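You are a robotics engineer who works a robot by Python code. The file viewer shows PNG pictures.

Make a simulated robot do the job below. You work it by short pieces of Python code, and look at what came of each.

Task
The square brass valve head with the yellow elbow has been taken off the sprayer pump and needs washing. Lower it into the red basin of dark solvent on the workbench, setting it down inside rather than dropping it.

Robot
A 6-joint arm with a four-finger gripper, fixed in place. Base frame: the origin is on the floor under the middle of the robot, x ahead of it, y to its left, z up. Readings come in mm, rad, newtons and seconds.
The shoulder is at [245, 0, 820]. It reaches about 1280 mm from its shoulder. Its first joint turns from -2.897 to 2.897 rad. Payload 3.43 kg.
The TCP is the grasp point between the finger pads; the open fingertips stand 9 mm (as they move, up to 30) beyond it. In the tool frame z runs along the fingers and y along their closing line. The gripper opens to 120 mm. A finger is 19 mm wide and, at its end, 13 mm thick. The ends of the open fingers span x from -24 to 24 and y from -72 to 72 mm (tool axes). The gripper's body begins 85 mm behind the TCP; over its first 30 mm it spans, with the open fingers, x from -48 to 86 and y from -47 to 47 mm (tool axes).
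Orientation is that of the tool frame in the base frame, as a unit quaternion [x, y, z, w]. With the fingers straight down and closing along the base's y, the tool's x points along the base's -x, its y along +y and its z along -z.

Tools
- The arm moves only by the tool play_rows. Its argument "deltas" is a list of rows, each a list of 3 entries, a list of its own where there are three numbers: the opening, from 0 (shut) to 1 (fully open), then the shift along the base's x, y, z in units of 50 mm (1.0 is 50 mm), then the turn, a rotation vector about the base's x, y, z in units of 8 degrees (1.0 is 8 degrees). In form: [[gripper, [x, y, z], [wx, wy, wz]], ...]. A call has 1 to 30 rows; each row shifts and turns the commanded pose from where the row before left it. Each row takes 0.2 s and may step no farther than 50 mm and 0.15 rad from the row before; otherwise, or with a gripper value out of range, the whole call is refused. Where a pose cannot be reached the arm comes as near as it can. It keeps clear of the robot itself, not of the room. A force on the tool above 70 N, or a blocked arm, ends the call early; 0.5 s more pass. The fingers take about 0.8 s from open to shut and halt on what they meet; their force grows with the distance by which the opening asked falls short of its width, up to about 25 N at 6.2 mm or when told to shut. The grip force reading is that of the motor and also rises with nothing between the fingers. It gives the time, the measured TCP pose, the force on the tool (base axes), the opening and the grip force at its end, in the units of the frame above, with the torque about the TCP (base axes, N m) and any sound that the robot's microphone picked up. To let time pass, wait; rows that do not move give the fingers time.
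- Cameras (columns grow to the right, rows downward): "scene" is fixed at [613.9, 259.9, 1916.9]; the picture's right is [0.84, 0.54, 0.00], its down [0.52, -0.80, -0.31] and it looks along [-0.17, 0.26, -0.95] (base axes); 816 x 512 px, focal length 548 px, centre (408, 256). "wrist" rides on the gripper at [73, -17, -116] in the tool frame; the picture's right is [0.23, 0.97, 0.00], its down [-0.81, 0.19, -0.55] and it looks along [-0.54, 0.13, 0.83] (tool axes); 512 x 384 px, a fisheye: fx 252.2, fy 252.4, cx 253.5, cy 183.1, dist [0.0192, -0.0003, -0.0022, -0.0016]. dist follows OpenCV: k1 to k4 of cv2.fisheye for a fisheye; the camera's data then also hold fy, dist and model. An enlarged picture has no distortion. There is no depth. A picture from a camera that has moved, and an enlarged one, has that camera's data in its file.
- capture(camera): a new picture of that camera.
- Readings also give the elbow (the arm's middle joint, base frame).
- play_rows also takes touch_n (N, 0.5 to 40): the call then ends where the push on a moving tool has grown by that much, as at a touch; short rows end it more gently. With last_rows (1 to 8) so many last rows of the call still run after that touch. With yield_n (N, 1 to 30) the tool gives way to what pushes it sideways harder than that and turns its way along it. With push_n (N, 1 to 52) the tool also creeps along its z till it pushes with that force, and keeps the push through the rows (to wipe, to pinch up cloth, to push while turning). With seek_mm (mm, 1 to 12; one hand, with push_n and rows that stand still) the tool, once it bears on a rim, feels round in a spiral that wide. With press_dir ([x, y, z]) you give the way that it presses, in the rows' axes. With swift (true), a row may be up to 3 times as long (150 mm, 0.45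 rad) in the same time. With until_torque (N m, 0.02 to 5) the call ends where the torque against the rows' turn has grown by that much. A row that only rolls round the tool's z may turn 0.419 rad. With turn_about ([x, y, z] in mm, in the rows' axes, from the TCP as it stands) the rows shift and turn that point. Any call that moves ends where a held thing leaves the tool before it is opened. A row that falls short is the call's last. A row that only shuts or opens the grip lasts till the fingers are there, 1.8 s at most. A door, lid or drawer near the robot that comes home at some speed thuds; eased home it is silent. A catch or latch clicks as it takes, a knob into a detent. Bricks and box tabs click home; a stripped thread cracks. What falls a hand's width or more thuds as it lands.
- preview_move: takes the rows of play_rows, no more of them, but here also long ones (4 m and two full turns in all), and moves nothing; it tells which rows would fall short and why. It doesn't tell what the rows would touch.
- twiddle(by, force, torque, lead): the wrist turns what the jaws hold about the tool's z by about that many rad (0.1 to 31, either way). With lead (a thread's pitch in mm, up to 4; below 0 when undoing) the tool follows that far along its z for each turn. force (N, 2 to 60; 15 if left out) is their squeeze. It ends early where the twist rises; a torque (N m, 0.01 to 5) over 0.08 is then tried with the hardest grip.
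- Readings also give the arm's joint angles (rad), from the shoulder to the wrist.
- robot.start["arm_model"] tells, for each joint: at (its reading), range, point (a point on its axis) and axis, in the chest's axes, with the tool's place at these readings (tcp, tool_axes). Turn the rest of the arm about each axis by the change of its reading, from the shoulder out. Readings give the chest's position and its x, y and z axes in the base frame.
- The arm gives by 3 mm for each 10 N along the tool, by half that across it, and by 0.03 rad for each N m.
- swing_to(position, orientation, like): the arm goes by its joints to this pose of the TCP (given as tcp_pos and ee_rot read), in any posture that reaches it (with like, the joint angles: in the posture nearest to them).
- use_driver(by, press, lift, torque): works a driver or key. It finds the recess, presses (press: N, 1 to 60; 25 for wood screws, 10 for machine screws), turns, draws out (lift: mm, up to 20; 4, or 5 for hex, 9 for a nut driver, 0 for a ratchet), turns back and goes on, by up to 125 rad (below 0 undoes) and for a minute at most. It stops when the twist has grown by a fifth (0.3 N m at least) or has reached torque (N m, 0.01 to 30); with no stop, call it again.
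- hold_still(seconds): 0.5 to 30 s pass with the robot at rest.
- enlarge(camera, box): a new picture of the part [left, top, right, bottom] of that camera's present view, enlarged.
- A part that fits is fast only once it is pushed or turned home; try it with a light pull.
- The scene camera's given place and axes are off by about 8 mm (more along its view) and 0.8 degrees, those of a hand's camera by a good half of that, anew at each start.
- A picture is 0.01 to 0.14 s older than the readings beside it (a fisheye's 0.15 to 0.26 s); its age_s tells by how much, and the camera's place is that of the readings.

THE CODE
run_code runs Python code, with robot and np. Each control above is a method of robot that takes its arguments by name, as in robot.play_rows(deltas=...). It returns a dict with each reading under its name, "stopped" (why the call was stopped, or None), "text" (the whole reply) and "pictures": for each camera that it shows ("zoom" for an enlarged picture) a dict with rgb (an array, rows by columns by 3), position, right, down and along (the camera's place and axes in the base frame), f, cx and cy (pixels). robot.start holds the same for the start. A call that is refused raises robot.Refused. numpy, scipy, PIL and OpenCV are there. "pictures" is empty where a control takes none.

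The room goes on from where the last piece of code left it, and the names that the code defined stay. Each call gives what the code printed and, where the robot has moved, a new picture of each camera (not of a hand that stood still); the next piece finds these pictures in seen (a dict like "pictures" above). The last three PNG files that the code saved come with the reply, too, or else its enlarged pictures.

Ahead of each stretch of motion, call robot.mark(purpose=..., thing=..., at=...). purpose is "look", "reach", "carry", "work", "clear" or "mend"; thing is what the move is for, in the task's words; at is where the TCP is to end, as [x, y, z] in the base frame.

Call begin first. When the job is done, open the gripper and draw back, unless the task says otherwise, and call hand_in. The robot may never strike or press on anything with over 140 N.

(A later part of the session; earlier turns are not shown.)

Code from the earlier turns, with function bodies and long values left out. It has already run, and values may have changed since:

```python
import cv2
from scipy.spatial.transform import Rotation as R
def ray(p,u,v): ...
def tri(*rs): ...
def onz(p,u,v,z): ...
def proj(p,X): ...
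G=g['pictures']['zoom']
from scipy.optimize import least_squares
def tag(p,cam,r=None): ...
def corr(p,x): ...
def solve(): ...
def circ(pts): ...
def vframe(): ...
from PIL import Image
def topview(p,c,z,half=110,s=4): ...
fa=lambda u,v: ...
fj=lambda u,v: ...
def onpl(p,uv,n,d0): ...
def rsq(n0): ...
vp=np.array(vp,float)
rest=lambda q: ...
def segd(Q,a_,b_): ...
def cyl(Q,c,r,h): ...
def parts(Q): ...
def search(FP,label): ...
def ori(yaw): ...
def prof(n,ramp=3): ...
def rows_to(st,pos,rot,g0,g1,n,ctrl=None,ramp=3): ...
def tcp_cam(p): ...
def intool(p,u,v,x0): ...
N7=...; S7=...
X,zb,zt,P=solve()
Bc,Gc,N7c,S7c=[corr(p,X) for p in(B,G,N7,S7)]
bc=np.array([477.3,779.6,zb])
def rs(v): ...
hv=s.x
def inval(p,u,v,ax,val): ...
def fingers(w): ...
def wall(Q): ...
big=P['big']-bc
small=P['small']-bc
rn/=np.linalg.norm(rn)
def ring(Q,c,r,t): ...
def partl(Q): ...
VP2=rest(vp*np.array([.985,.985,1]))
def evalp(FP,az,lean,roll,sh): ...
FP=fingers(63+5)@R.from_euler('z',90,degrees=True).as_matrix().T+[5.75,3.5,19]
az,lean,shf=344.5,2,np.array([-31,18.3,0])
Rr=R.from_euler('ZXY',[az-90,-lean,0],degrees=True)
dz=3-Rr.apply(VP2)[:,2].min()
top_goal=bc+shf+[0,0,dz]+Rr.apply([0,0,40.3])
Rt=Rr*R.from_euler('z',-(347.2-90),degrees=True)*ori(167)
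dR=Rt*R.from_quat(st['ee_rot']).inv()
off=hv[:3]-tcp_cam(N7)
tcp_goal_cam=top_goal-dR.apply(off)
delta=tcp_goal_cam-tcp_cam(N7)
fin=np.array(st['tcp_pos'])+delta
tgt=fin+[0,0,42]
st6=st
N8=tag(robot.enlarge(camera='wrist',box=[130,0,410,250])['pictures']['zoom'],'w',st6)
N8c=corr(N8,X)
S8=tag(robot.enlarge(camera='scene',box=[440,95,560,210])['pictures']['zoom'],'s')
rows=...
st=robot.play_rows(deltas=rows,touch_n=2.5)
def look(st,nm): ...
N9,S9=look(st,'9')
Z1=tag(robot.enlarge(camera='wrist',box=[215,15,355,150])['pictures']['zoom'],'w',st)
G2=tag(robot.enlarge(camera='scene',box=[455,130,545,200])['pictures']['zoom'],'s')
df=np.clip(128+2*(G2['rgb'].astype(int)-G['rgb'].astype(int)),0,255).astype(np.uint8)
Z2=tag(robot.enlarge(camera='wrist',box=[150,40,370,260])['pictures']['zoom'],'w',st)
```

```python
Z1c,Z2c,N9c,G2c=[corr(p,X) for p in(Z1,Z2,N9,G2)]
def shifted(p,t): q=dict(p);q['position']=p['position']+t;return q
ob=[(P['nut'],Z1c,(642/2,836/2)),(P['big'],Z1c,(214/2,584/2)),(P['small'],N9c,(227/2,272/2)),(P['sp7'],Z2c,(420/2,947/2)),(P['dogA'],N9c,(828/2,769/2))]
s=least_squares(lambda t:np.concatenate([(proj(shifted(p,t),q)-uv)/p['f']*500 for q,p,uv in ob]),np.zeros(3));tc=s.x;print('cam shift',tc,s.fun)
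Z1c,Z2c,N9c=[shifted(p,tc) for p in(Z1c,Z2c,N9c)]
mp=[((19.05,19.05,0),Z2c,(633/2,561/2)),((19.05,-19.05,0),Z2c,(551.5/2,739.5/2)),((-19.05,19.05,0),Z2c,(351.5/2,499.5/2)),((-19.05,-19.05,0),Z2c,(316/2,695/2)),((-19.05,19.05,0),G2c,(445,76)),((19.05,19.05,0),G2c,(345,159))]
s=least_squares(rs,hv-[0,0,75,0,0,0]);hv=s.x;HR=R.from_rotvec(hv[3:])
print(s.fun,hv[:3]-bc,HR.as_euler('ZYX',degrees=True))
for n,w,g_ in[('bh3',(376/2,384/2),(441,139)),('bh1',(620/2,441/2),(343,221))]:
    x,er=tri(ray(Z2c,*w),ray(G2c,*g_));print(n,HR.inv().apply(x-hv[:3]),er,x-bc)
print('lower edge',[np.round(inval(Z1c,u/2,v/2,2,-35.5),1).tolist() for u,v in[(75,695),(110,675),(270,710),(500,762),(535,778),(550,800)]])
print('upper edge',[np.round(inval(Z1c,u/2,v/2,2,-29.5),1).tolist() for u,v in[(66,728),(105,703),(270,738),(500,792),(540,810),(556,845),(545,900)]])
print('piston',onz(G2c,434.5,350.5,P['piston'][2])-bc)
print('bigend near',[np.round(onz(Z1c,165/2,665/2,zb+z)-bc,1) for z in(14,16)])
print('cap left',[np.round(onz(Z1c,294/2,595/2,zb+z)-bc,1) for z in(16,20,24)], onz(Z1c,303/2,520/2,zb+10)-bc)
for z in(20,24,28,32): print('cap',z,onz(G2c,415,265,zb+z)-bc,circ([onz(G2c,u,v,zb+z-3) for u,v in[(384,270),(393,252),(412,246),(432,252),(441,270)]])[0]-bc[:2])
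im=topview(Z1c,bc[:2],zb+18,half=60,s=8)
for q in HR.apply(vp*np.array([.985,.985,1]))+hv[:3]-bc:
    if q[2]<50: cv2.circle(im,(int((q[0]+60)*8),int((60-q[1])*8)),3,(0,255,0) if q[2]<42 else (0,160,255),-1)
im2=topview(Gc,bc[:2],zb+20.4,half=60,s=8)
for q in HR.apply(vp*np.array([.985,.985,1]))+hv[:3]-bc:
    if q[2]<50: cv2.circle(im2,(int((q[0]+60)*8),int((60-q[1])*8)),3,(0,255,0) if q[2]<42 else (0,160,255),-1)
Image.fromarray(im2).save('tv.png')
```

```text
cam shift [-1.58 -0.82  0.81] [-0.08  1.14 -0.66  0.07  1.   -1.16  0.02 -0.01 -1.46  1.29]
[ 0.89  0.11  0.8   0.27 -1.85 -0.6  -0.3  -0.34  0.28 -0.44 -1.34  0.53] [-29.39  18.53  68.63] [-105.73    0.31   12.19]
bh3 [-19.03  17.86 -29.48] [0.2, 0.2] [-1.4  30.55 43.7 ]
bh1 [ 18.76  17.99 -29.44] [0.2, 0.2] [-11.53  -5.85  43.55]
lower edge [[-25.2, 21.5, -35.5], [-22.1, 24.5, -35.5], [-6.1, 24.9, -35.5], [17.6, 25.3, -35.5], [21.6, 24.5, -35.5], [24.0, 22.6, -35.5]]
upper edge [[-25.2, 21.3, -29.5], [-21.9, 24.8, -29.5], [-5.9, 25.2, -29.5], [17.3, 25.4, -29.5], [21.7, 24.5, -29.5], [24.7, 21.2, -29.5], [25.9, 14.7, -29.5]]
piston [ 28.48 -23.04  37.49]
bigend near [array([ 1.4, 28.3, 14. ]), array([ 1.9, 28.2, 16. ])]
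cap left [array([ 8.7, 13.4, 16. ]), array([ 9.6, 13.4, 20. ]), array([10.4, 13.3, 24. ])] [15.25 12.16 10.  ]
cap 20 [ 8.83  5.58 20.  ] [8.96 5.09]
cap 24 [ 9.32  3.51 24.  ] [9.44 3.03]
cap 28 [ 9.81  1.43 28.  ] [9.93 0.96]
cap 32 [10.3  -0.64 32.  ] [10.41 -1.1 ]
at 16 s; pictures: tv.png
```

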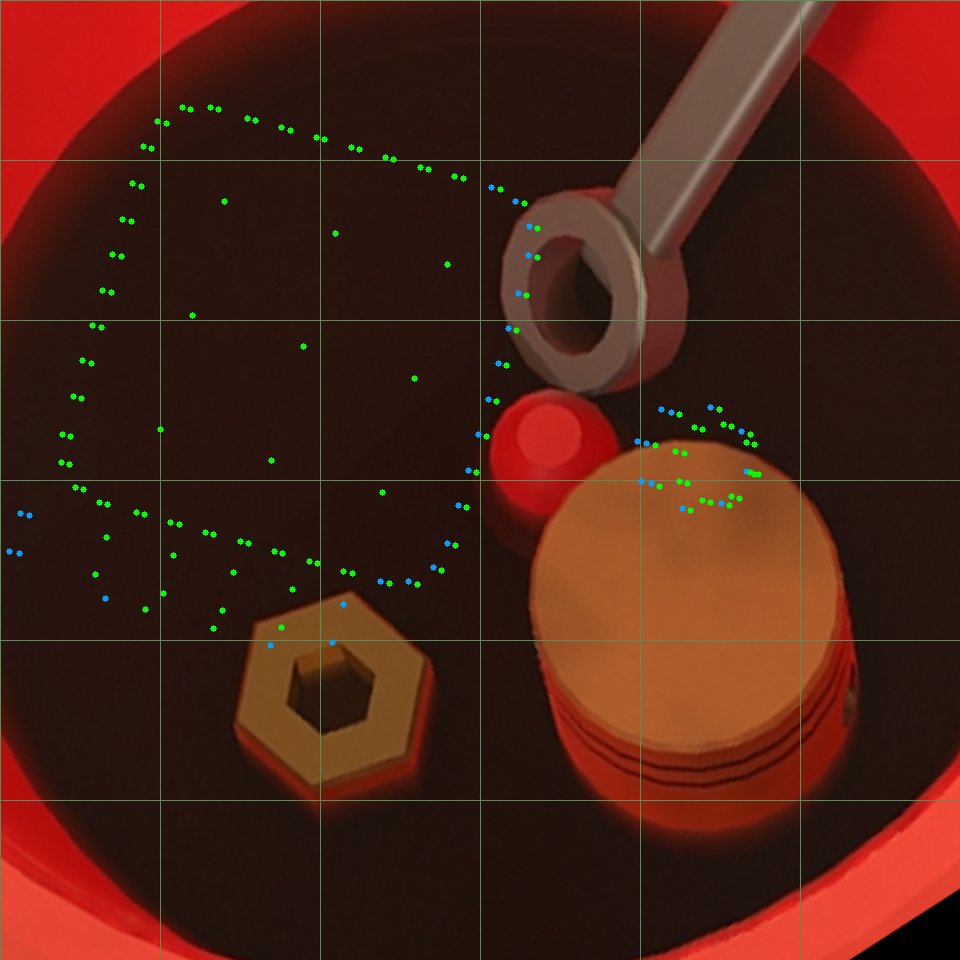

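```python
def onring(p,u,v):
    o,d=ray(p,u,v);t=((P['big']-o)@rn)/(d@rn);return o+t*d-bc
for u,v in[(165,665),(115,615),(170,520),(265,490),(306,535),(260,630)]:
    q=onring(Z1c,u/2,v/2);print(q,np.linalg.norm(q-big))
for u,v in[(423,228),(437,193),(465,184),(492,215),(470,255),(440,259)]:
    q=onring(Gc,u,v);print('s',q,np.linalg.norm(q-big))
def hexd(Q):
    q=Q[...,:2]-[-18.7,-26.3];a_=np.radians(20+30+60*np.arange(6));dr=(q@np.array([np.cos(a_),np.sin(a_)])).max(-1)-10.9;dz=Q[...,2]-20.4
    return np.where((dr>0)&(dz>0),np.hypot(dr,dz),np.maximum(dr,dz))
def capd(Q):
    return np.minimum(np.linalg.norm(Q-[9.3,4.3,13.5],axis=-1)-9.2,cyl(Q,(9.3,4.3),10,11))
def partl(Q): return np.array([hexd(Q),capd(Q),ring(Q,big,11.3,13),cyl(Q,(28.5,-23.3),18.7,37.5),segd(Q,big-6*rn,small-6*rn)-5.5])
vq=vp.copy();vq[np.abs(vq[:,1])<27,1]*=25.2/26;vq[np.abs(vq[:,0])<27,0]*=25.5/26
Vw=HR.apply(vq);top=hv[:3]-bc
def fing(w): return R.from_euler('ZXY',[344.3-90,-1.7,0],degrees=True).apply(fingers(w)@R.from_euler('z',90,degrees=True).as_matrix().T+[5.75,4.2,19-40.3])
def ev(dyaw,dl,dr_,sh,floor=4):
    ax=R.from_euler('z',344.3-90,degrees=True)
    Rr=ax*R.from_euler('ZXY',[dyaw,-dl,dr_],degrees=True)*ax.inv()
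    V=Rr.apply(Vw);z=floor-V[:,2].min();o=sh[:,None]+[top[0],top[1],z]
    Q=V[None]+o;F0=Rr.apply(fing(63))[None]+o;F1=Rr.apply(fing(67))[None]+o
    return np.vstack([wall(Q).min(1),wall(F0).min(1),partl(F1).min((0,2)),partl(Q).min(2)]),z,Rr
print('[wallV wallF partF nut cap big piston rod]',ev(0,0,0,np.zeros((1,3)))[0].ravel())
gx,gy=np.meshgrid(np.arange(-8,4,.5),np.arange(-6,6,.5));sh=np.c_[gx.ravel(),gy.ravel(),np.zeros(gx.size)]
for dl in(0,2,4):
  for dy in(-2,0,2,4,6,8,10):
    cs,z,_=ev(dy,dl,0,sh);c=cs.min(0);k=c.argmax();print(dl,dy,round(c[k],1),sh[k,:2],cs[:,k],round(z,1))
```

```text
[ 2.63 27.88 18.97] 11.318048457570468
[ 9.78 31.91 26.9 ] 11.022052473725264
[19.13 25.18 30.5 ] 11.42859067427958
[20.85 15.86 26.6 ] 11.804697047420955
[15.46 11.9  20.1 ] 11.049596488516668
[ 4.97 17.31 14.86] 11.147691650322338
s [ 4.37 19.2  15.44] 10.490904631522543
s [ 2.7  28.71 19.5 ] 11.572329226363074
s [ 8.75 31.87 26.06] 10.896466263565186
s [20.54 24.7  31.34] 12.850479351695455
s [20.88 13.77 25.44] 12.718882080648038
s [13.64 11.75 18.57] 11.139885887128935
[wallV wallF partF nut cap big piston rod] [ 4.59  0.02  2.11 -1.77 -0.17 -1.75  0.61  4.08]
0 -2 -0.9 [-2.   0.5] [ 3.33 -0.87  2.11 -0.05  1.65 -0.64 -0.46  5.34] 44.6
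0 0 -0.6 [-3.5 -1.5] [ 3.38 -0.63  2.11 -0.18  0.73  0.62 -0.35  6.87] 44.6
0 2 -0.7 [-4.5 -3. ] [ 3.3  -0.62  2.11 -0.71  0.16  1.66  0.27  8.12] 44.6
0 4 -1.1 [-5.5 -4. ] [ 2.84 -1.05  2.11 -1.14 -0.52  2.87  1.32  9.49] 44.6
0 6 -1.5 [-6.5 -5. ] [ 2.33 -1.53  2.11 -1.55 -1.18  3.84  2.42 10.41] 44.6
0 8 -2.0 [1. 1.] [ 3.4  -2.    2.11 -2.03 -1.86 -1.06  9.72  5.22] 44.6
0 10 -2.4 [1. 1.] [ 3.17 -2.38  2.35 -2.13 -1.97 -0.7  11.82  5.06] 44.6
2 -2 -0.5 [-1.5  0.5] [ 3.05 -0.51  2.29  0.5   1.04 -0.11 -0.17  5.9 ] 45.7
2 0 -0.1 [-2.5 -1.5] [ 3.43  0.01  2.29 -0.12  0.6   0.72 -0.07  6.94] 45.7
2 2 -0.6 [-3.5 -2.5] [ 3.06 -0.33  2.29 -0.56 -0.02  1.91  0.99  8.27] 45.7
2 4 -1.0 [-4.5 -3.5] [ 2.63 -0.72  2.29 -0.99 -0.64  3.13  2.02  9.64] 45.7
2 6 -1.4 [-5.5 -4.5] [ 2.15 -1.17  2.29 -1.4  -1.24  3.43  3.08  9.77] 45.7
2 8 -1.7 [2.  1.5] [ 3.22 -1.69  2.29 -1.41 -1.62 -0.91 10.35  5.3 ] 45.7
2 10 -1.9 [1.5 1. ] [ 3.02 -1.94  2.41 -1.84 -1.45 -0.21 11.88  4.83] 45.7
4 -2 0.1 [-1.   0.5] [3.06 0.13 3.35 1.07 0.41 0.09 0.16 6.26] 47.6
4 0 0.1 [-1.5 -0.5] [3.11 0.15 3.35 0.13 0.39 0.7  1.22 7.09] 47.6
4 2 -0.3 [-2.5 -1.5] [ 2.78 -0.13  3.35 -0.31 -0.14  1.8   2.24  8.42] 47.6
4 4 -0.6 [1. 1.] [ 3.14 -0.63  3.35 -0.58  1.09 -0.24  6.02  6.17] 47.6
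4 6 -0.9 [2.  1.5] [ 3.22 -0.89  3.35 -0.71 -0.2  -0.79  8.45  5.92] 47.6
4 8 -1.1 [2.5 1.5] [ 3.35 -0.98  3.35 -1.09 -0.85 -0.86 10.47  5.62] 47.6
4 10 -1.3 [2.5 1.5] [ 3.17 -1.31  3.48 -1.25 -1.26 -0.41 12.48  4.48] 47.6
at 16 s; pictures: none, as the robot has not moved
```

```python
cs,z,Rr=ev(0.7,1,0,np.array([[-3.2,-1.6,0]]));print(cs.ravel(),z)
rv=Rr.as_rotvec()/np.radians(8)
rows=[[0,[-1.6/50,-0.8/50,-3/50],(rv/2).tolist()]]*2+[[0,[0,0,-3/50],[0,0,0]]]*3+[[0,[0,0,-2/50],[0,0,0]]]+[[0,[0,0,-1.1/50],[0,0,0]]]*10
fin=np.array(st['tcp_pos'])+[-3.2,-1.6,-23.5]
robot.mark(purpose='carry',thing='square brass valve head with the yellow elbow',at=fin.tolist())
st=robot.play_rows(deltas=rows,touch_n=2.5);st8=st;print(st['text'])
def look2(st):
    Gx=tag(robot.enlarge(camera='scene',box=[455,130,545,200])['pictures']['zoom'],'s')
    df=np.clip(128+2*(Gx['rgb'].astype(int)-G['rgb'].astype(int)),0,255).astype(np.uint8)
    Image.fromarray(np.vstack([Gx['rgb'],df])).save('df.png')
    Zx=tag(robot.enlarge(camera='wrist',box=[150,40,370,260])['pictures']['zoom'],'w',st)
    Image.fromarray(Zx['rgb']).resize((1024,1024),Image.LANCZOS).save('z2.png')
    print('moved',tcp_cam(Zx)-tcp_cam(Z2))
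    return Gx,Zx
G3,Z3=look2(st)
```

```text
[ 3.07 -0.68  1.76 -0.41  0.56  0.94  0.41  7.39] 44.716469442139356
time_s: 17.5
tcp_pos: [451.4, 791.9, 939.2]
ee_rot: [0.991, -0.134, -0.023, -0.001]
contact_force: [-0.8, 0.5, -1.1]
torque: [-0.06, -0.01, 0.0]
grip_width: 62.3
grasp_force: 24.1
joint angles: [-1.302, 0.595, 0.0, 1.684, 0.045, 1.574, -1.569]
elbow: [318.5, 270.7, 1231.6]
joints allow a turn about the tool's z of: [4.538, -1.396]
chest position: [243.8, -0.3, 819.5]
chest axes: [[1.0, 0.0001, 0.0002], [-0.0001, 1.0, -0.0004], [-0.0002, 0.0004, 1.0]]
stopped in row 7: the force on the tool changed by as much as was asked; the commanded pose now lies on the row's line, as far along as the tool got
moved [ -4.25  -3.31 -15.78]
at 18 s; pictures: scene, wrist, df.png, z2.png
```

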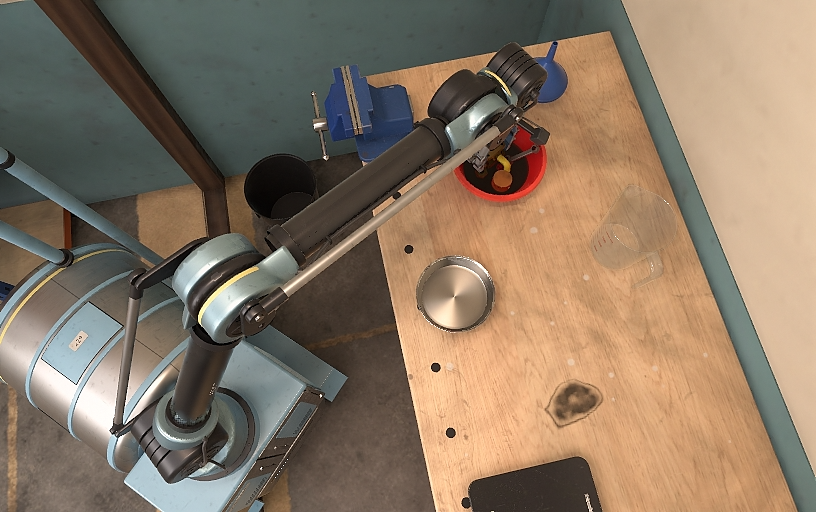

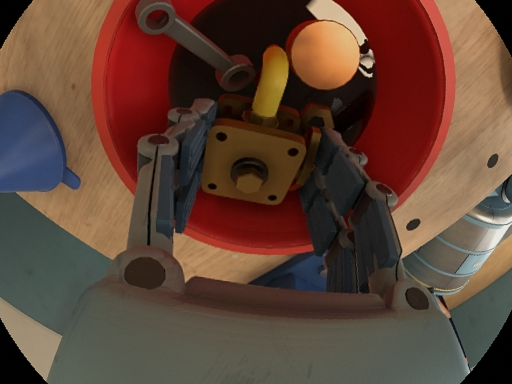

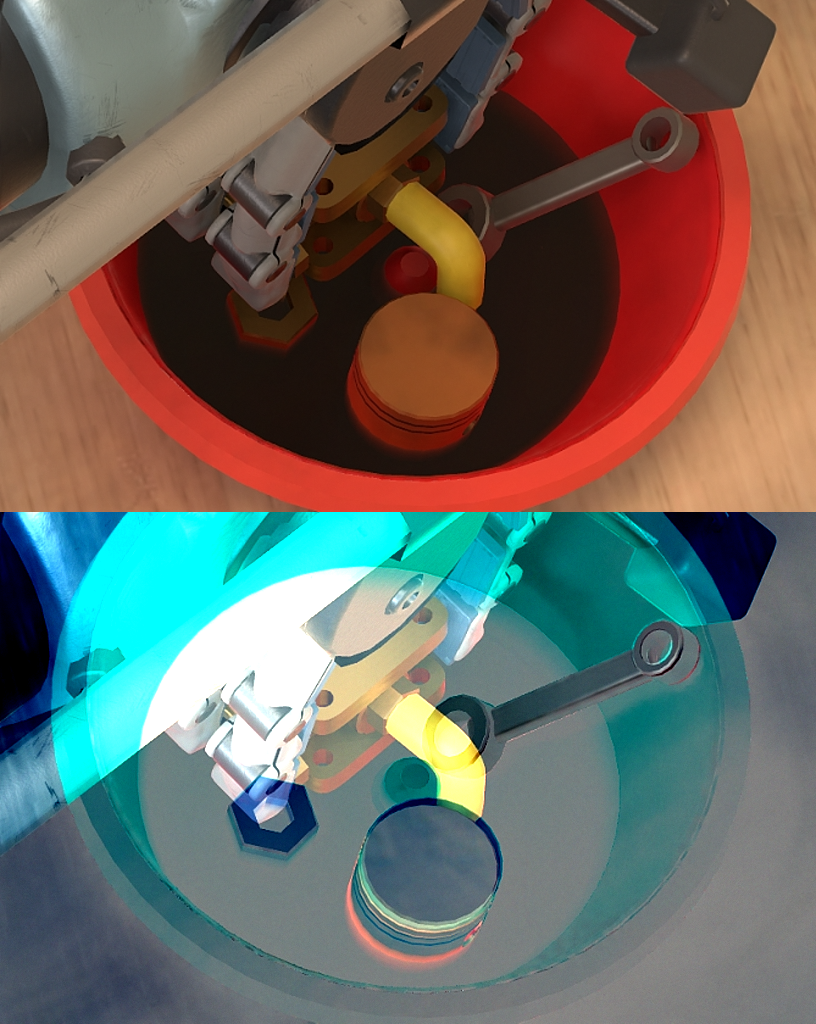

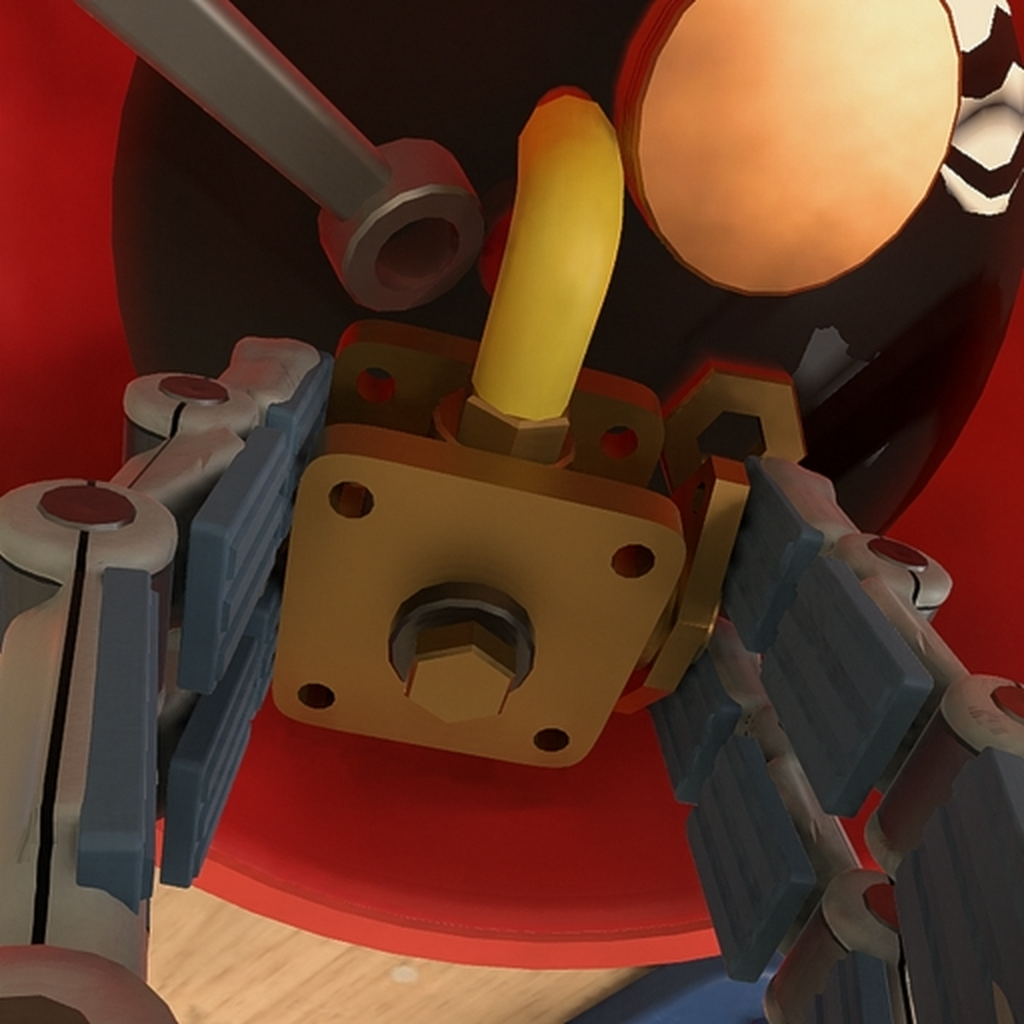

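```python
r=robot.hold_still(seconds=0.5);print(r['text'])
Z3c,G3c=corr(Z3,X),corr(G3,X)
W3=corr(tag(seen['wrist'],'w',st),X)
ob=[(P['big'],Z3c,(416/2,248/2)),(P['small'],W3,(156.5,18.5)),(P['sp7'],Z3c,(404/2,974/2)),(P['dogA'],W3,(413,224.5)),(P['dogB'],W3,(492,161))]
s=least_squares(lambda t:np.concatenate([(proj(shifted(p,t),q)-uv)/p['f']*500 for q,p,uv in ob]),np.zeros(3));tc=s.x;print('cam shift',tc,s.fun)
Z3c=shifted(Z3c,tc)
mp=[((19.05,18.6,0),Z3c,(633/2,561/2)),((19.05,-18.6,0),Z3c,(551.5/2,739.5/2)),((-19.05,18.6,0),Z3c,(351.5/2,499.5/2)),((-19.05,-18.6,0),Z3c,(316/2,695/2)),((-19.05,18.6,0),G3c,(422,104)),((19.05,18.6,0),G3c,(324,186))]
s=least_squares(rs,hv-[0,0,15,0,0,0]);hv=s.x;HR=R.from_rotvec(hv[3:])
print(s.fun,hv[:3]-bc,HR.as_euler('ZYX',degrees=True))
Q=HR.apply(vq)+hv[:3]-bc;print('lowest',Q[:,2].min(),'tip',Q[-8:,2].min(),'wall',wall(Q).min(),'parts',partl(Q).min(1))
Fq=R.from_euler('ZXY',[344.6-90,-2.6,0],degrees=True).apply(fingers(63)@R.from_euler('z',90,degrees=True).as_matrix().T+[5.75,4.2,19-40.3])+hv[:3]-bc
w_=wall(Fq)
for k in np.argsort(w_)[:8]:print(Fq[k],round(w_[k],1))
print(partl(Fq).min(1))
Z4=tag(robot.enlarge(camera='wrist',box=[205,35,345,150])['pictures']['zoom'],'w',st)
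br=lambda im:(255*(im/255.)**.55).astype(np.uint8)
Image.fromarray(br(Z4['rgb'])).resize((1024,1024),Image.LANCZOS).save('z4.png')
Image.fromarray(br(G3['rgb'][90:460,140:560])).resize((1260,1110),Image.LANCZOS).save('g3.png')
Image.fromarray(br(G['rgb'][150:460,200:560])).resize((1080,930),Image.LANCZOS).save('g0.png')
```

```text
time_s: 18.1
tcp_pos: [451.4, 791.9, 939.2]
ee_rot: [0.991, -0.134, -0.023, -0.001]
contact_force: [0.1, -0.4, -0.9]
mean force: [-0.3, 0.48, -0.83]
torque: [-0.04, -0.03, 0.0]
grip_width: 62.3
grasp_force: 24.3
joint angles: [-1.302, 0.595, 0.0, 1.684, 0.045, 1.574, -1.569]
elbow: [318.5, 270.7, 1231.6]
chest position: [243.8, -0.3, 819.5]
chest axes: [[1.0, 0.0001, 0.0002], [-0.0001, 1.0, -0.0004], [-0.0002, 0.0004, 1.0]]
cam shift [-0.58  0.43  1.36] [-0.19  2.94  0.1  -2.   -0.07 -0.91 -0.94  0.33  0.33 -0.98]
[ 0.97  0.07  1.33  0.37 -1.87 -0.9  -0.79 -0.56  0.14 -0.89 -1.59  0.6 ] [-32.33  16.3   54.09] [-105.36    0.2     9.98]
lowest 12.171034398217557 tip 12.171034398217557 wall 6.126265434737353 parts [ 1.33  3.04  2.12 -0.42  7.84]
[-41.25  57.92  35.66] 3.0
[-64.36 -25.96  35.66] 4.7
[-42.93  52.16  33.66] 5.8
[-40.55  58.76  45.65] 5.9
[-38.79  63.46  55.64] 6.3
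[-37.82  65.79  62.63] 7.1
[-62.85 -20.15  33.66] 7.2
[-64.19 -27.04  45.65] 7.6
[11.17 26.99 10.14 26.87 16.44]
at 18 s; pictures: scene, wrist, z4.png, g3.png, g0.png
```

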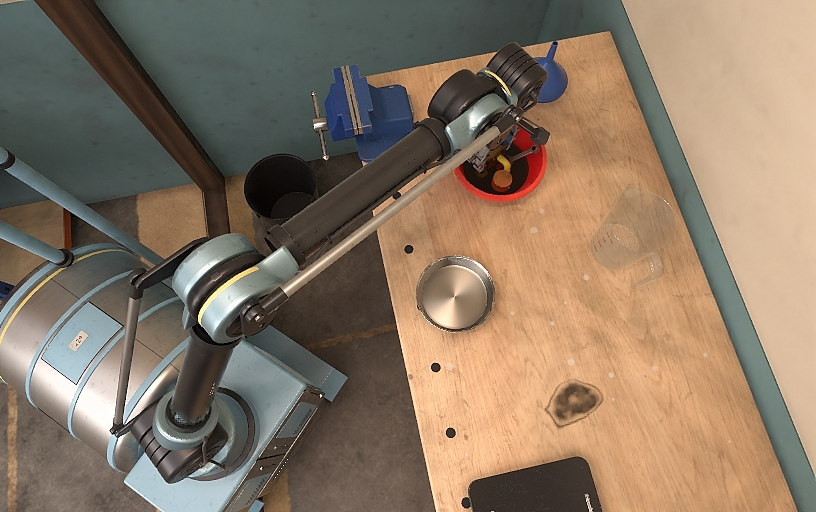

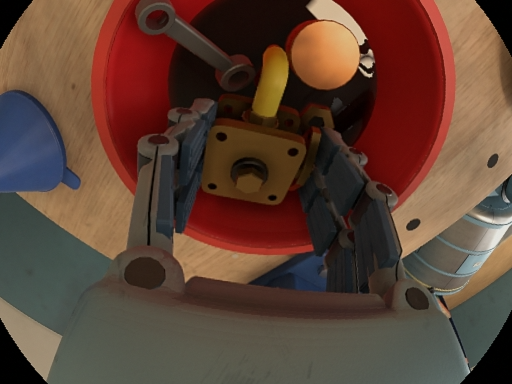

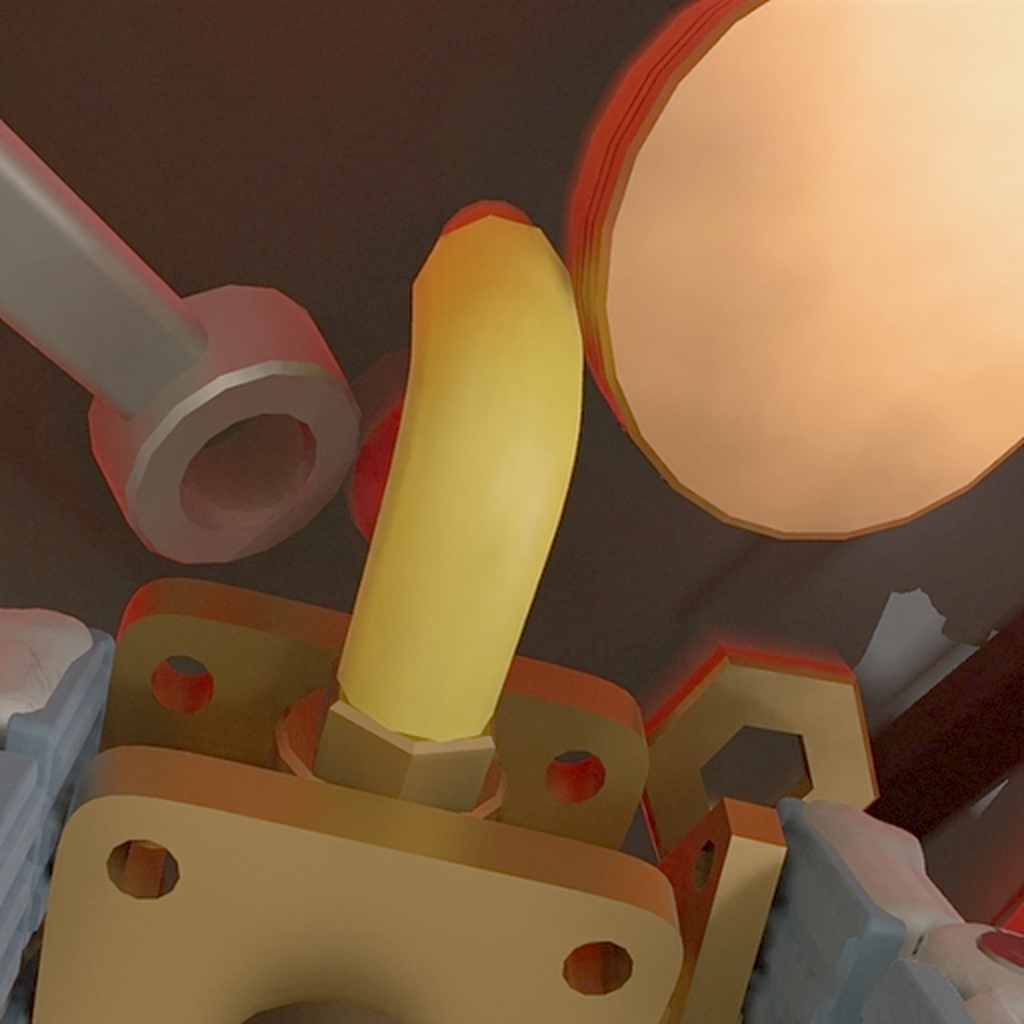

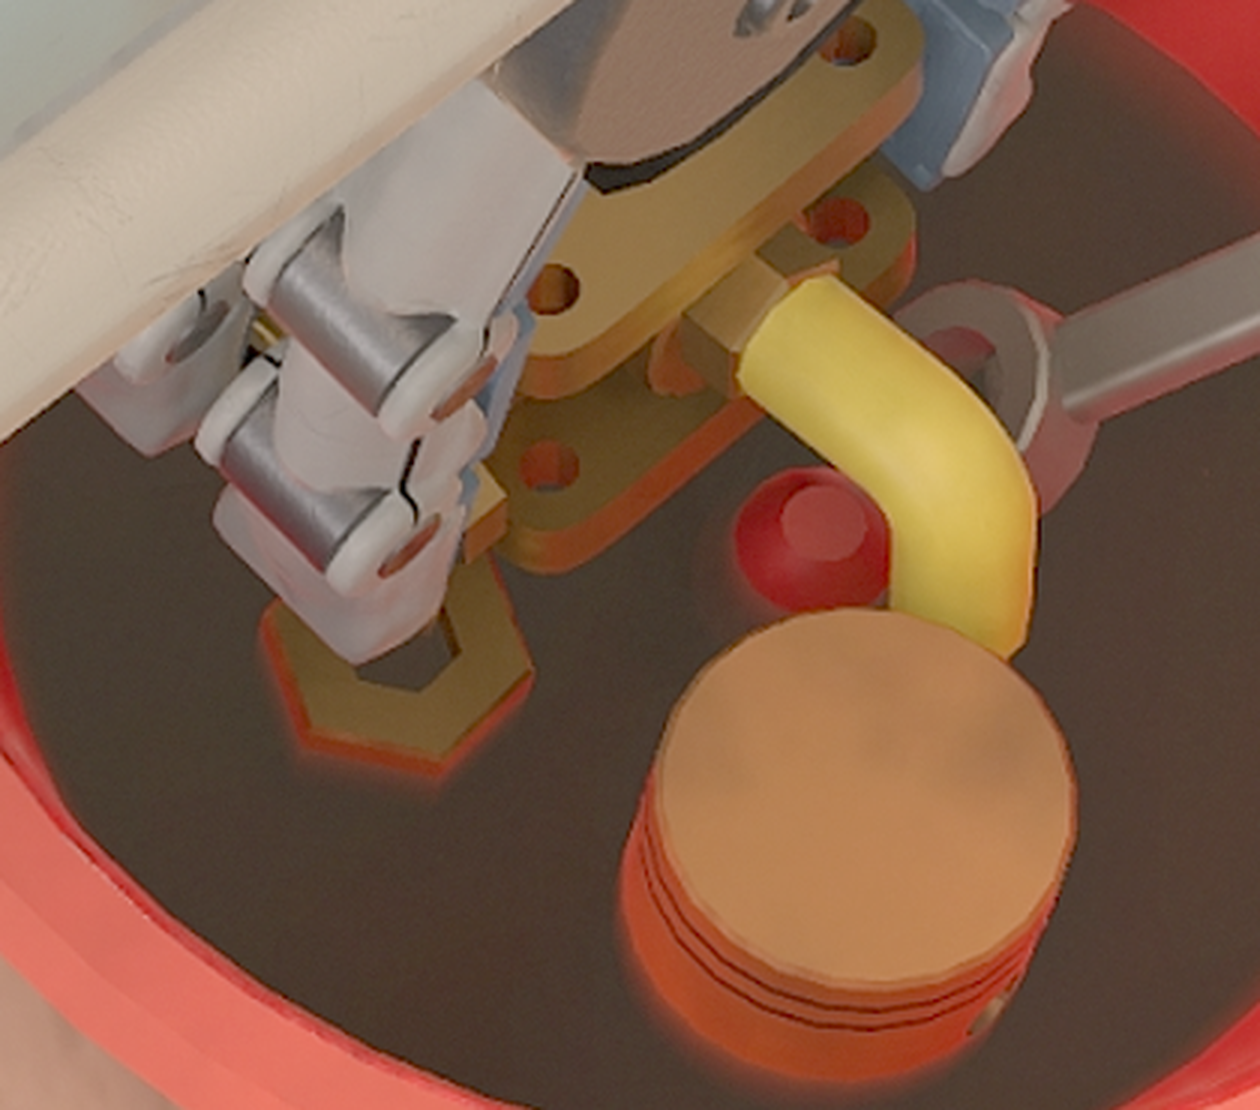

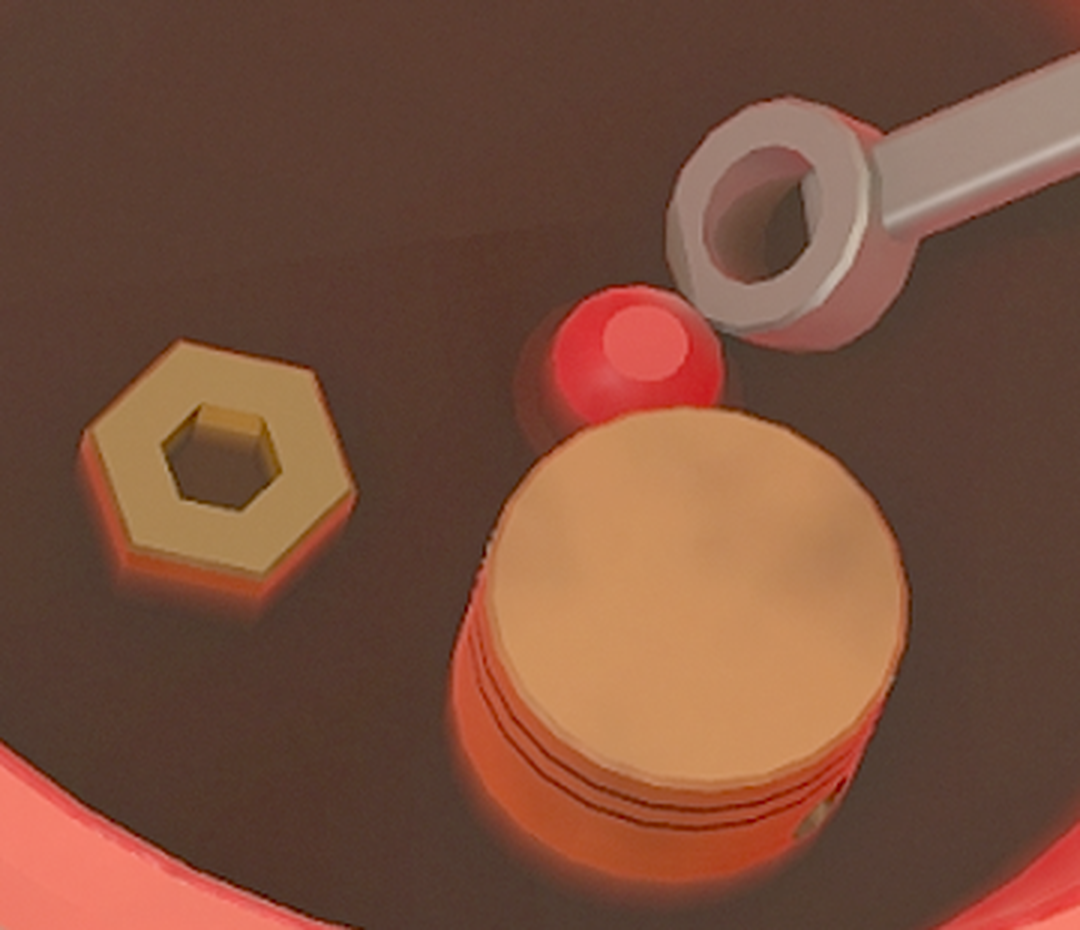

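```python
def poly(pts,step=1.5):
    pts=np.array(pts,float);o=[]
    for a_,b_ in zip(pts,np.roll(pts,-1,0)):
        n=max(1,int(np.linalg.norm(b_-a_)/step));o+=[a_+(b_-a_)*k/n for k in range(n)]
    return np.array(o)
sq=np.array(rsq(0)[:16])*[25.5/26,25.2/26,1]
dense=[poly(sq+[0,0,-35.5]),poly(sq+[0,0,-29.5],3),sq]
for u in(30,35): dense.append(poly([[u,25,-15],[u,25,-21],[u,7.6,-32],[u,-7.6,-32],[u,-25,-21],[u,-25,-15]]))
dense.append(vp[-96:]);vq=np.vstack(dense)
pc=(onz(G3c,429,355,P['piston'][2])-bc)[:2];print('piston',pc)
def partl(Q): return np.array([hexd(Q),capd(Q),ring(Q,big,11.3,11),cyl(Q,pc,18.7,37.5),segd(Q,big-6*rn,small-6*rn)-5.5])
Vw=HR.apply(vq);top=hv[:3]-bc-[0,0,1.2]
def fing(w): return R.from_euler('ZXY',[344.6-90,-2.6,0],degrees=True).apply(fingers(w)@R.from_euler('z',90,degrees=True).as_matrix().T+[5.75,4.2,19-40.3])
Q=Vw+top;d_=partl(Q);print('now',d_.min(1),vq[d_[0].argsort()[:5]],np.sort(d_[0])[:5])
gx,gy=np.meshgrid(np.arange(-8,8,1.),np.arange(-6,12,1.));sh=np.c_[gx.ravel(),gy.ravel(),np.zeros(gx.size)]
print('[wallV wallF partF nut cap big piston rod]')
for fl_ in(4,):
 for dr_ in(0,-3,-6):
  for dl in(-1,):
   for dy in(-15,-12,-9,-6,-3,0,3):
    cs,z,_=ev(dy,dl,dr_,sh,fl_);c=(cs+np.array([0,0,0,0,0,0,5,0])[:,None]).min(0);k=c.argmax();print(fl_,dr_,dl,dy,round(c[k],1),sh[k,:2],cs[:,k],round(z,1))
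```

```text
piston [ 27.89 -25.04]
now [0.36 2.54 1.7  1.16 7.69] [[ 25.5   16.88 -35.5 ]
 [ 25.5   18.42 -35.5 ]
 [ 25.5   15.35 -35.5 ]
 [ 25.04  20.11 -35.5 ]
 [ 25.5   13.81 -35.5 ]] [0.36 0.62 0.79 1.46 1.66]
[wallV wallF partF nut cap big piston rod]
4 0 -1 -15 -2.1 [1. 8.] [ 1.46 -2.14  2.48  3.   -0.51 -1.55 -4.65  4.44] 44.9
4 0 -1 -12 -1.5 [1. 7.] [ 1.63 -1.49  2.48  1.63 -0.59 -1.33 -3.56  4.8 ] 44.9
4 0 -1 -9 -1.0 [0. 4.] [ 2.71 -1.01  2.48  0.36 -0.12 -0.57 -3.8   5.73] 44.9
4 0 -1 -6 -0.5 [0. 3.] [ 2.84 -0.39  2.48 -0.49 -0.11 -0.2  -2.07  6.13] 44.9
4 0 -1 -3 -1.2 [-1.  0.] [ 3.69 -0.33  2.48 -1.22  0.02  0.72 -2.01  7.41] 44.9
4 0 -1 0 -1.6 [-2.  1.] [ 1.77 -1.61  2.48 -1.61 -1.38  2.52  2.12  9.07] 44.9
4 0 -1 3 -1.8 [5. 5.] [ 3.07 -1.81  2.48 -1.81 -1.15 -1.79  8.45  4.25] 44.9
4 -3 -1 -15 -1.4 [2. 8.] [ 2.48 -1.08  1.52  2.19  0.75 -1.4  -6.14  4.35] 44.9
4 -3 -1 -12 -0.8 [1. 6.] [ 2.9  -0.79  2.3   0.69  0.66 -0.53 -5.64  5.42] 44.9
4 -3 -1 -9 -0.7 [1. 5.] [ 3.1  -0.71  3.37 -0.08  0.46 -0.56 -4.3   5.73] 44.9
4 -3 -1 -6 -0.7 [1. 4.] [ 3.31 -0.73  4.47 -0.02  0.5  -0.34 -2.58  6.04] 44.9
4 -3 -1 -3 -0.9 [0. 2.] [ 3.54 -0.46  4.53 -0.91  0.23  0.73 -1.55  7.23] 44.9
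4 -3 -1 0 -1.3 [-1.  1.] [ 3.02 -1.06  4.53 -1.28 -0.49  2.2   0.57  8.58] 44.9
4 -3 -1 3 -1.7 [-2.  0.] [ 2.46 -1.7   4.53 -1.56 -1.1   3.51  2.54 10.06] 44.9
4 -6 -1 -15 -1.7 [2. 9.] [ 2.42 -1.72  1.77  2.05  0.72 -0.98 -6.4   4.9 ] 45.5
4 -6 -1 -12 -1.3 [1. 7.] [ 2.86 -1.28  2.55  0.62  0.65 -0.26 -6.11  5.97] 45.5
4 -6 -1 -9 -0.9 [0. 5.] [ 3.2  -0.93  3.43 -0.9   0.5   0.51 -5.56  7.14] 45.5
4 -6 -1 -6 -0.8 [2. 5.] [ 4.02 -0.81  3.99 -0.08  1.13 -0.78 -3.19  5.72] 45.5
4 -6 -1 -3 -0.8 [2. 4.] [ 4.31 -0.76  5.06 -0.11  1.42 -0.06 -1.28  5.98] 45.5
4 -6 -1 0 -1.1 [0. 2.] [ 3.88 -1.    6.64 -1.15  0.25  1.78 -0.24  8.1 ] 45.5
4 -6 -1 3 -1.2 [0. 1.] [ 4.11 -0.99  7.26 -1.18  0.63  2.13  1.6   8.51] 45.5
at 18 s; pictures: none, as the robot has not moved
```

```python
cs,z,Rr=ev(-5,-0.7,-2,np.array([[0.7,3.6,0]]));print(cs.ravel(),z)
rv=Rr.as_rotvec()/np.radians(8)
lever=tcp_cam(Z3)+tc-hv[:3]
dxy=np.array([0.7,3.6,0])+Rr.apply(lever)-lever;print(lever,dxy)
rows=[[0,((dxy/2+[0,0,0.4])/50).tolist(),(rv/2).tolist()],[0,((dxy/2+[0,0,-0.9])/50).tolist(),(rv/2).tolist()]]+[[0,[0,0,-1.5/50],[0,0,0]]]*2+[[0,[0,0,-1.0/50],[0,0,0]]]*9
fin=np.array(st['tcp_pos'])+dxy+[0,0,-8]
robot.mark(purpose='carry',thing='square brass valve head with the yellow elbow',at=fin.tolist())
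st=robot.play_rows(deltas=rows,touch_n=3);st9=st;print(st['text'])
G4,Z5=look2(st)
```

```text
[ 2.99 -0.78  4.01 -0.28  0.11  0.08 -1.44  6.26] 45.216511585342055
[ 3.98 -4.55  5.15] [0.29 3.46 0.17]
time_s: 19.5
tcp_pos: [450.9, 794.9, 937.6]
ee_rot: [0.984, -0.176, -0.022, 0.012]
contact_force: [0.0, 0.8, -1.8]
torque: [0.0, 0.0, -0.03]
grip_width: 62.3
grasp_force: 24.4
joint angles: [-1.304, 0.616, 0.0, 1.674, 0.042, 1.599, -1.484]
elbow: [323.0, 276.2, 1226.9]
joints allow a turn about the tool's z of: [4.363, -1.396]
chest position: [243.8, -0.3, 819.5]
chest axes: [[1.0, 0.0, 0.0002], [0.0, 1.0, -0.0004], [-0.0002, 0.0004, 1.0]]
stopped in row 5: the force on the tool changed by as much as was asked; the commanded pose now lies on the row's line, as far along as the tool got
moved [ -4.78   0.71 -16.49]
at 20 s; pictures: scene, wrist, df.png, z2.png
```

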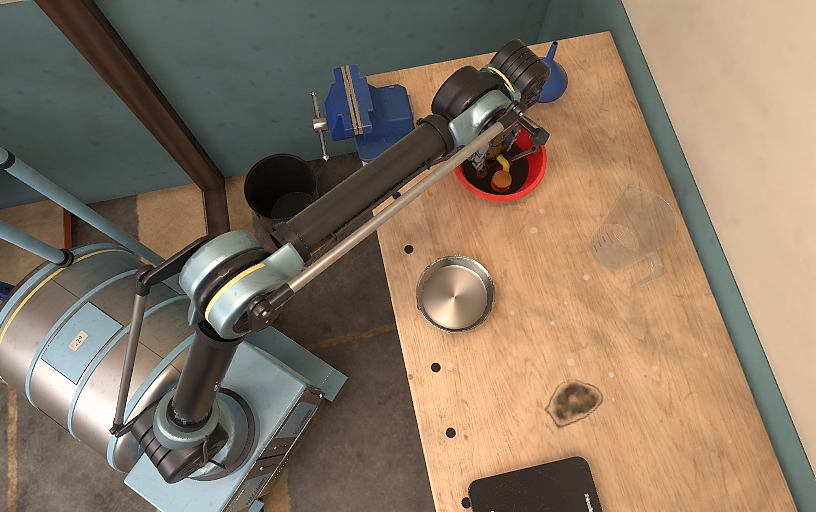

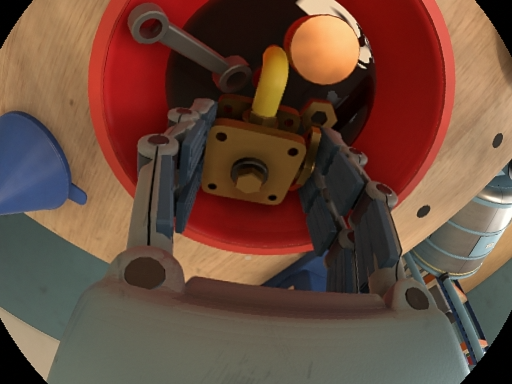

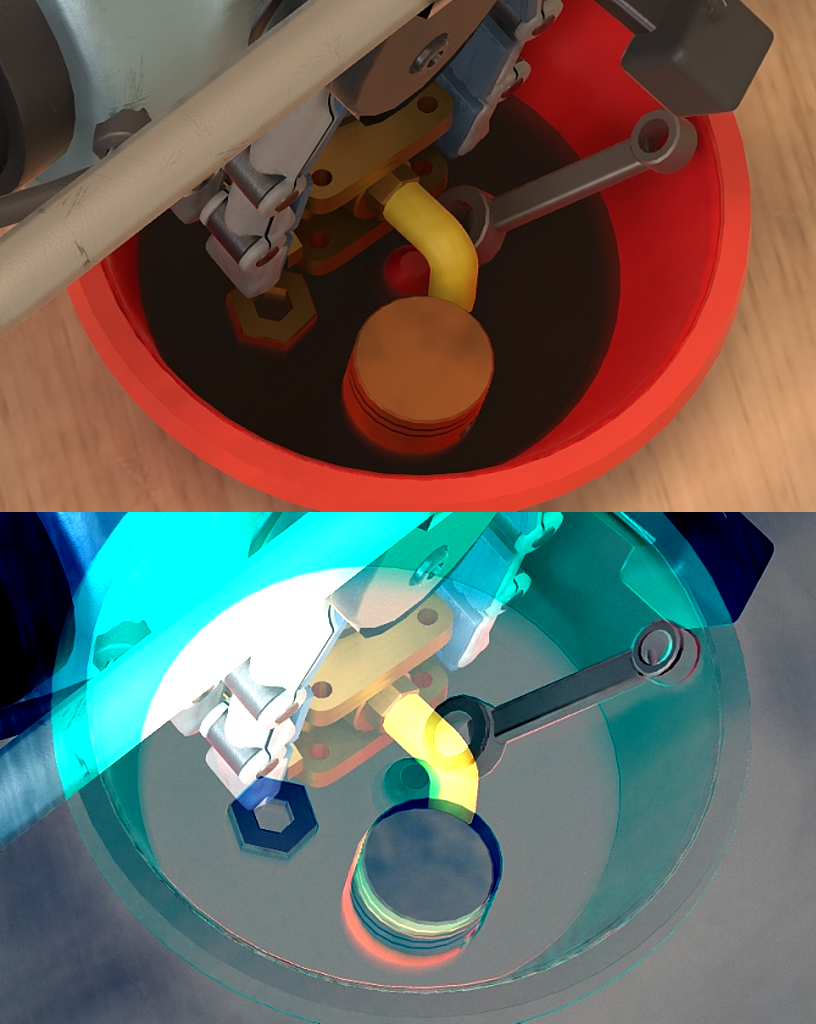

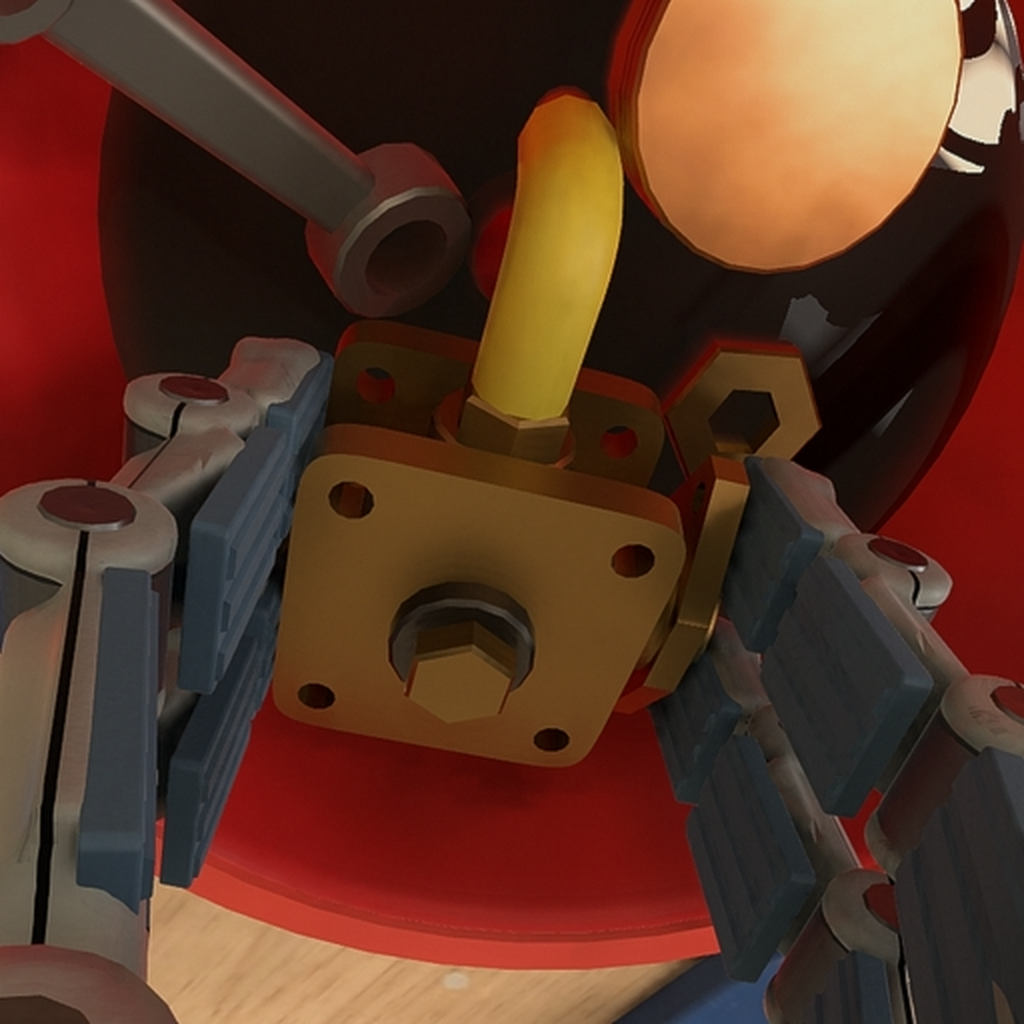

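```python
def warp_to(p,q):
    s_=q['f']/p['f'];Mx=np.array([[s_,0,q['cx']-s_*p['cx']],[0,s_,q['cy']-s_*p['cy']]])
    return cv2.warpAffine(p['rgb'],Mx,q['rgb'].shape[1::-1],flags=cv2.INTER_CUBIC)
seq=[('t0',G),('t12',S7),('t13.7',S8),('t15.6',G2),('t17.5',G3),('t19.5',G4)]
ws=[warp_to(p,G) for _,p in seq]
def gm(im):
    g_=cv2.GaussianBlur(np.log(im.astype(np.float32)+10),(0,0),1.2);return np.sqrt((cv2.Sobel(g_,cv2.CV_32F,1,0)**2+cv2.Sobel(g_,cv2.CV_32F,0,1)**2).sum(-1))
def shift(a_,b_,box):
    l_,t_,r_,bb=box;Mx=np.eye(2,3,dtype=np.float32)
    try: _,Mx=cv2.findTransformECC(gm(a_)[t_:bb,l_:r_],gm(b_)[t_:bb,l_:r_],Mx,cv2.MOTION_TRANSLATION)
    except Exception: return None
    return Mx[:,2]/3.6
for (n,_),w in zip(seq,ws): print(n,'basin',shift(ws[0],w,(520,250,780,510)),'small end',shift(ws[0],w,(625,100,705,180)),'nut',shift(ws[0],w,(220,315,325,360)))
Image.fromarray(br(np.vstack([np.hstack([cv2.resize(w[90:290,400:720],None,fx=1.6,fy=1.6) for w in ws[k:k+3]]) for k in(0,3)]))).save('rod.png')
Z6=tag(robot.enlarge(camera='wrist',box=[205,35,345,150])['pictures']['zoom'],'w',st)
Image.fromarray(br(Z6['rgb'])).resize((1024,1024),Image.LANCZOS).save('z6.png')
Image.fromarray(br(G4['rgb'][40:460,140:560])).resize((1260,1260),Image.LANCZOS).save('g4.png')
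Z5c,G4c=corr(Z5,X),corr(G4,X);W4=corr(tag(seen['wrist'],'w',st),X)
ob=[(P['nut'],Z5c,(743/2,421/2)),(P['sp7'],Z5c,(455.5/2,980/2)),(P['dogA'],W4,(423,211.5)),(P['dogB'],W4,(497.5,140.5))]
s=least_squares(lambda t:np.concatenate([(proj(shifted(p,t),q)-uv)/p['f']*500 for q,p,uv in ob]),np.zeros(3));tc=s.x;print('cam shift',tc,s.fun)
Z5c=shifted(Z5c,tc)
mp=[((19.05,18.6,0),Z5c,(633/2,561/2)),((19.05,-18.6,0),Z5c,(551.5/2,739.5/2)),((-19.05,18.6,0),Z5c,(351.5/2,499.5/2)),((-19.05,-18.6,0),Z5c,(316/2,695/2)),((-19.05,18.6,0),G4c,(427.5,104.5)),((19.05,18.6,0),G4c,(322,177.5))]
s=least_squares(rs,hv);hv=s.x;HR=R.from_rotvec(hv[3:])
print(s.fun,hv[:3]-bc,HR.as_euler('ZYX',degrees=True))
Q=HR.apply(vq)+hv[:3]-bc;print('lowest',Q[:,2].min(),'tip',Q[-8:,2].min(),'wall',wall(Q).min(),'parts',partl(Q).min(1))
Fq=R.from_euler('ZXY',[339.7-90,-2.0,-2],degrees=True).apply(fingers(63)@R.from_euler('z',90,degrees=True).as_matrix().T+[5.75,4.2,19-40.3])+hv[:3]-bc
w_=wall(Fq)
for k in np.argsort(w_)[:8]:print(Fq[k],round(w_[k],1))
```

```text
t0 basin [-0.  0.] small end [-0.  0.] nut [ 0. -0.]
t12 basin [-0.35 -0.16] small end [-0.29 -0.2 ] nut [-0.17 -0.11]
t13.7 basin [-0.25 -0.05] small end [-0.21 -0.12] nut [-0.12  0.03]
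t15.6 basin [0.03 0.05] small end [-0.08 -0.05] nut [0.03 0.12]
t17.5 basin [0.06 0.03] small end [-0.33 -0.23] nut [-0.1   0.15]
t19.5 basin [ 0.1  -0.26] small end [-0.85  0.23] nut [-0.26  0.28]
cam shift [-0.18  0.13  0.32] [-0.1  -0.22  0.04 -0.45  0.3   0.64 -0.17  0.25]
[ 0.94 -0.06  1.15  0.19 -1.62 -0.74 -0.85 -0.4  -0.04 -0.6  -1.31  0.21] [-32.36  20.01  52.2 ] [-110.13   -1.06   10.2 ]
lowest 10.506864629904385 tip 10.506864629904385 wall 4.2601266955214765 parts [ 1.26  1.38  0.37 -0.58  6.91]
[-37.8   61.53  32.26] 0.9
[-67.86 -20.06  35.29] 3.2
[-37.    62.67  42.21] 3.5
[-34.83  67.57  52.02] 3.6
[-39.96  55.86  30.47] 3.7
[-33.65  70.05  58.93] 4.2
[-65.88 -14.47  33.09] 5.7
[-33.64  69.67  62.94] 5.8
at 20 s; pictures: rod.png, z6.png, g4.png
```

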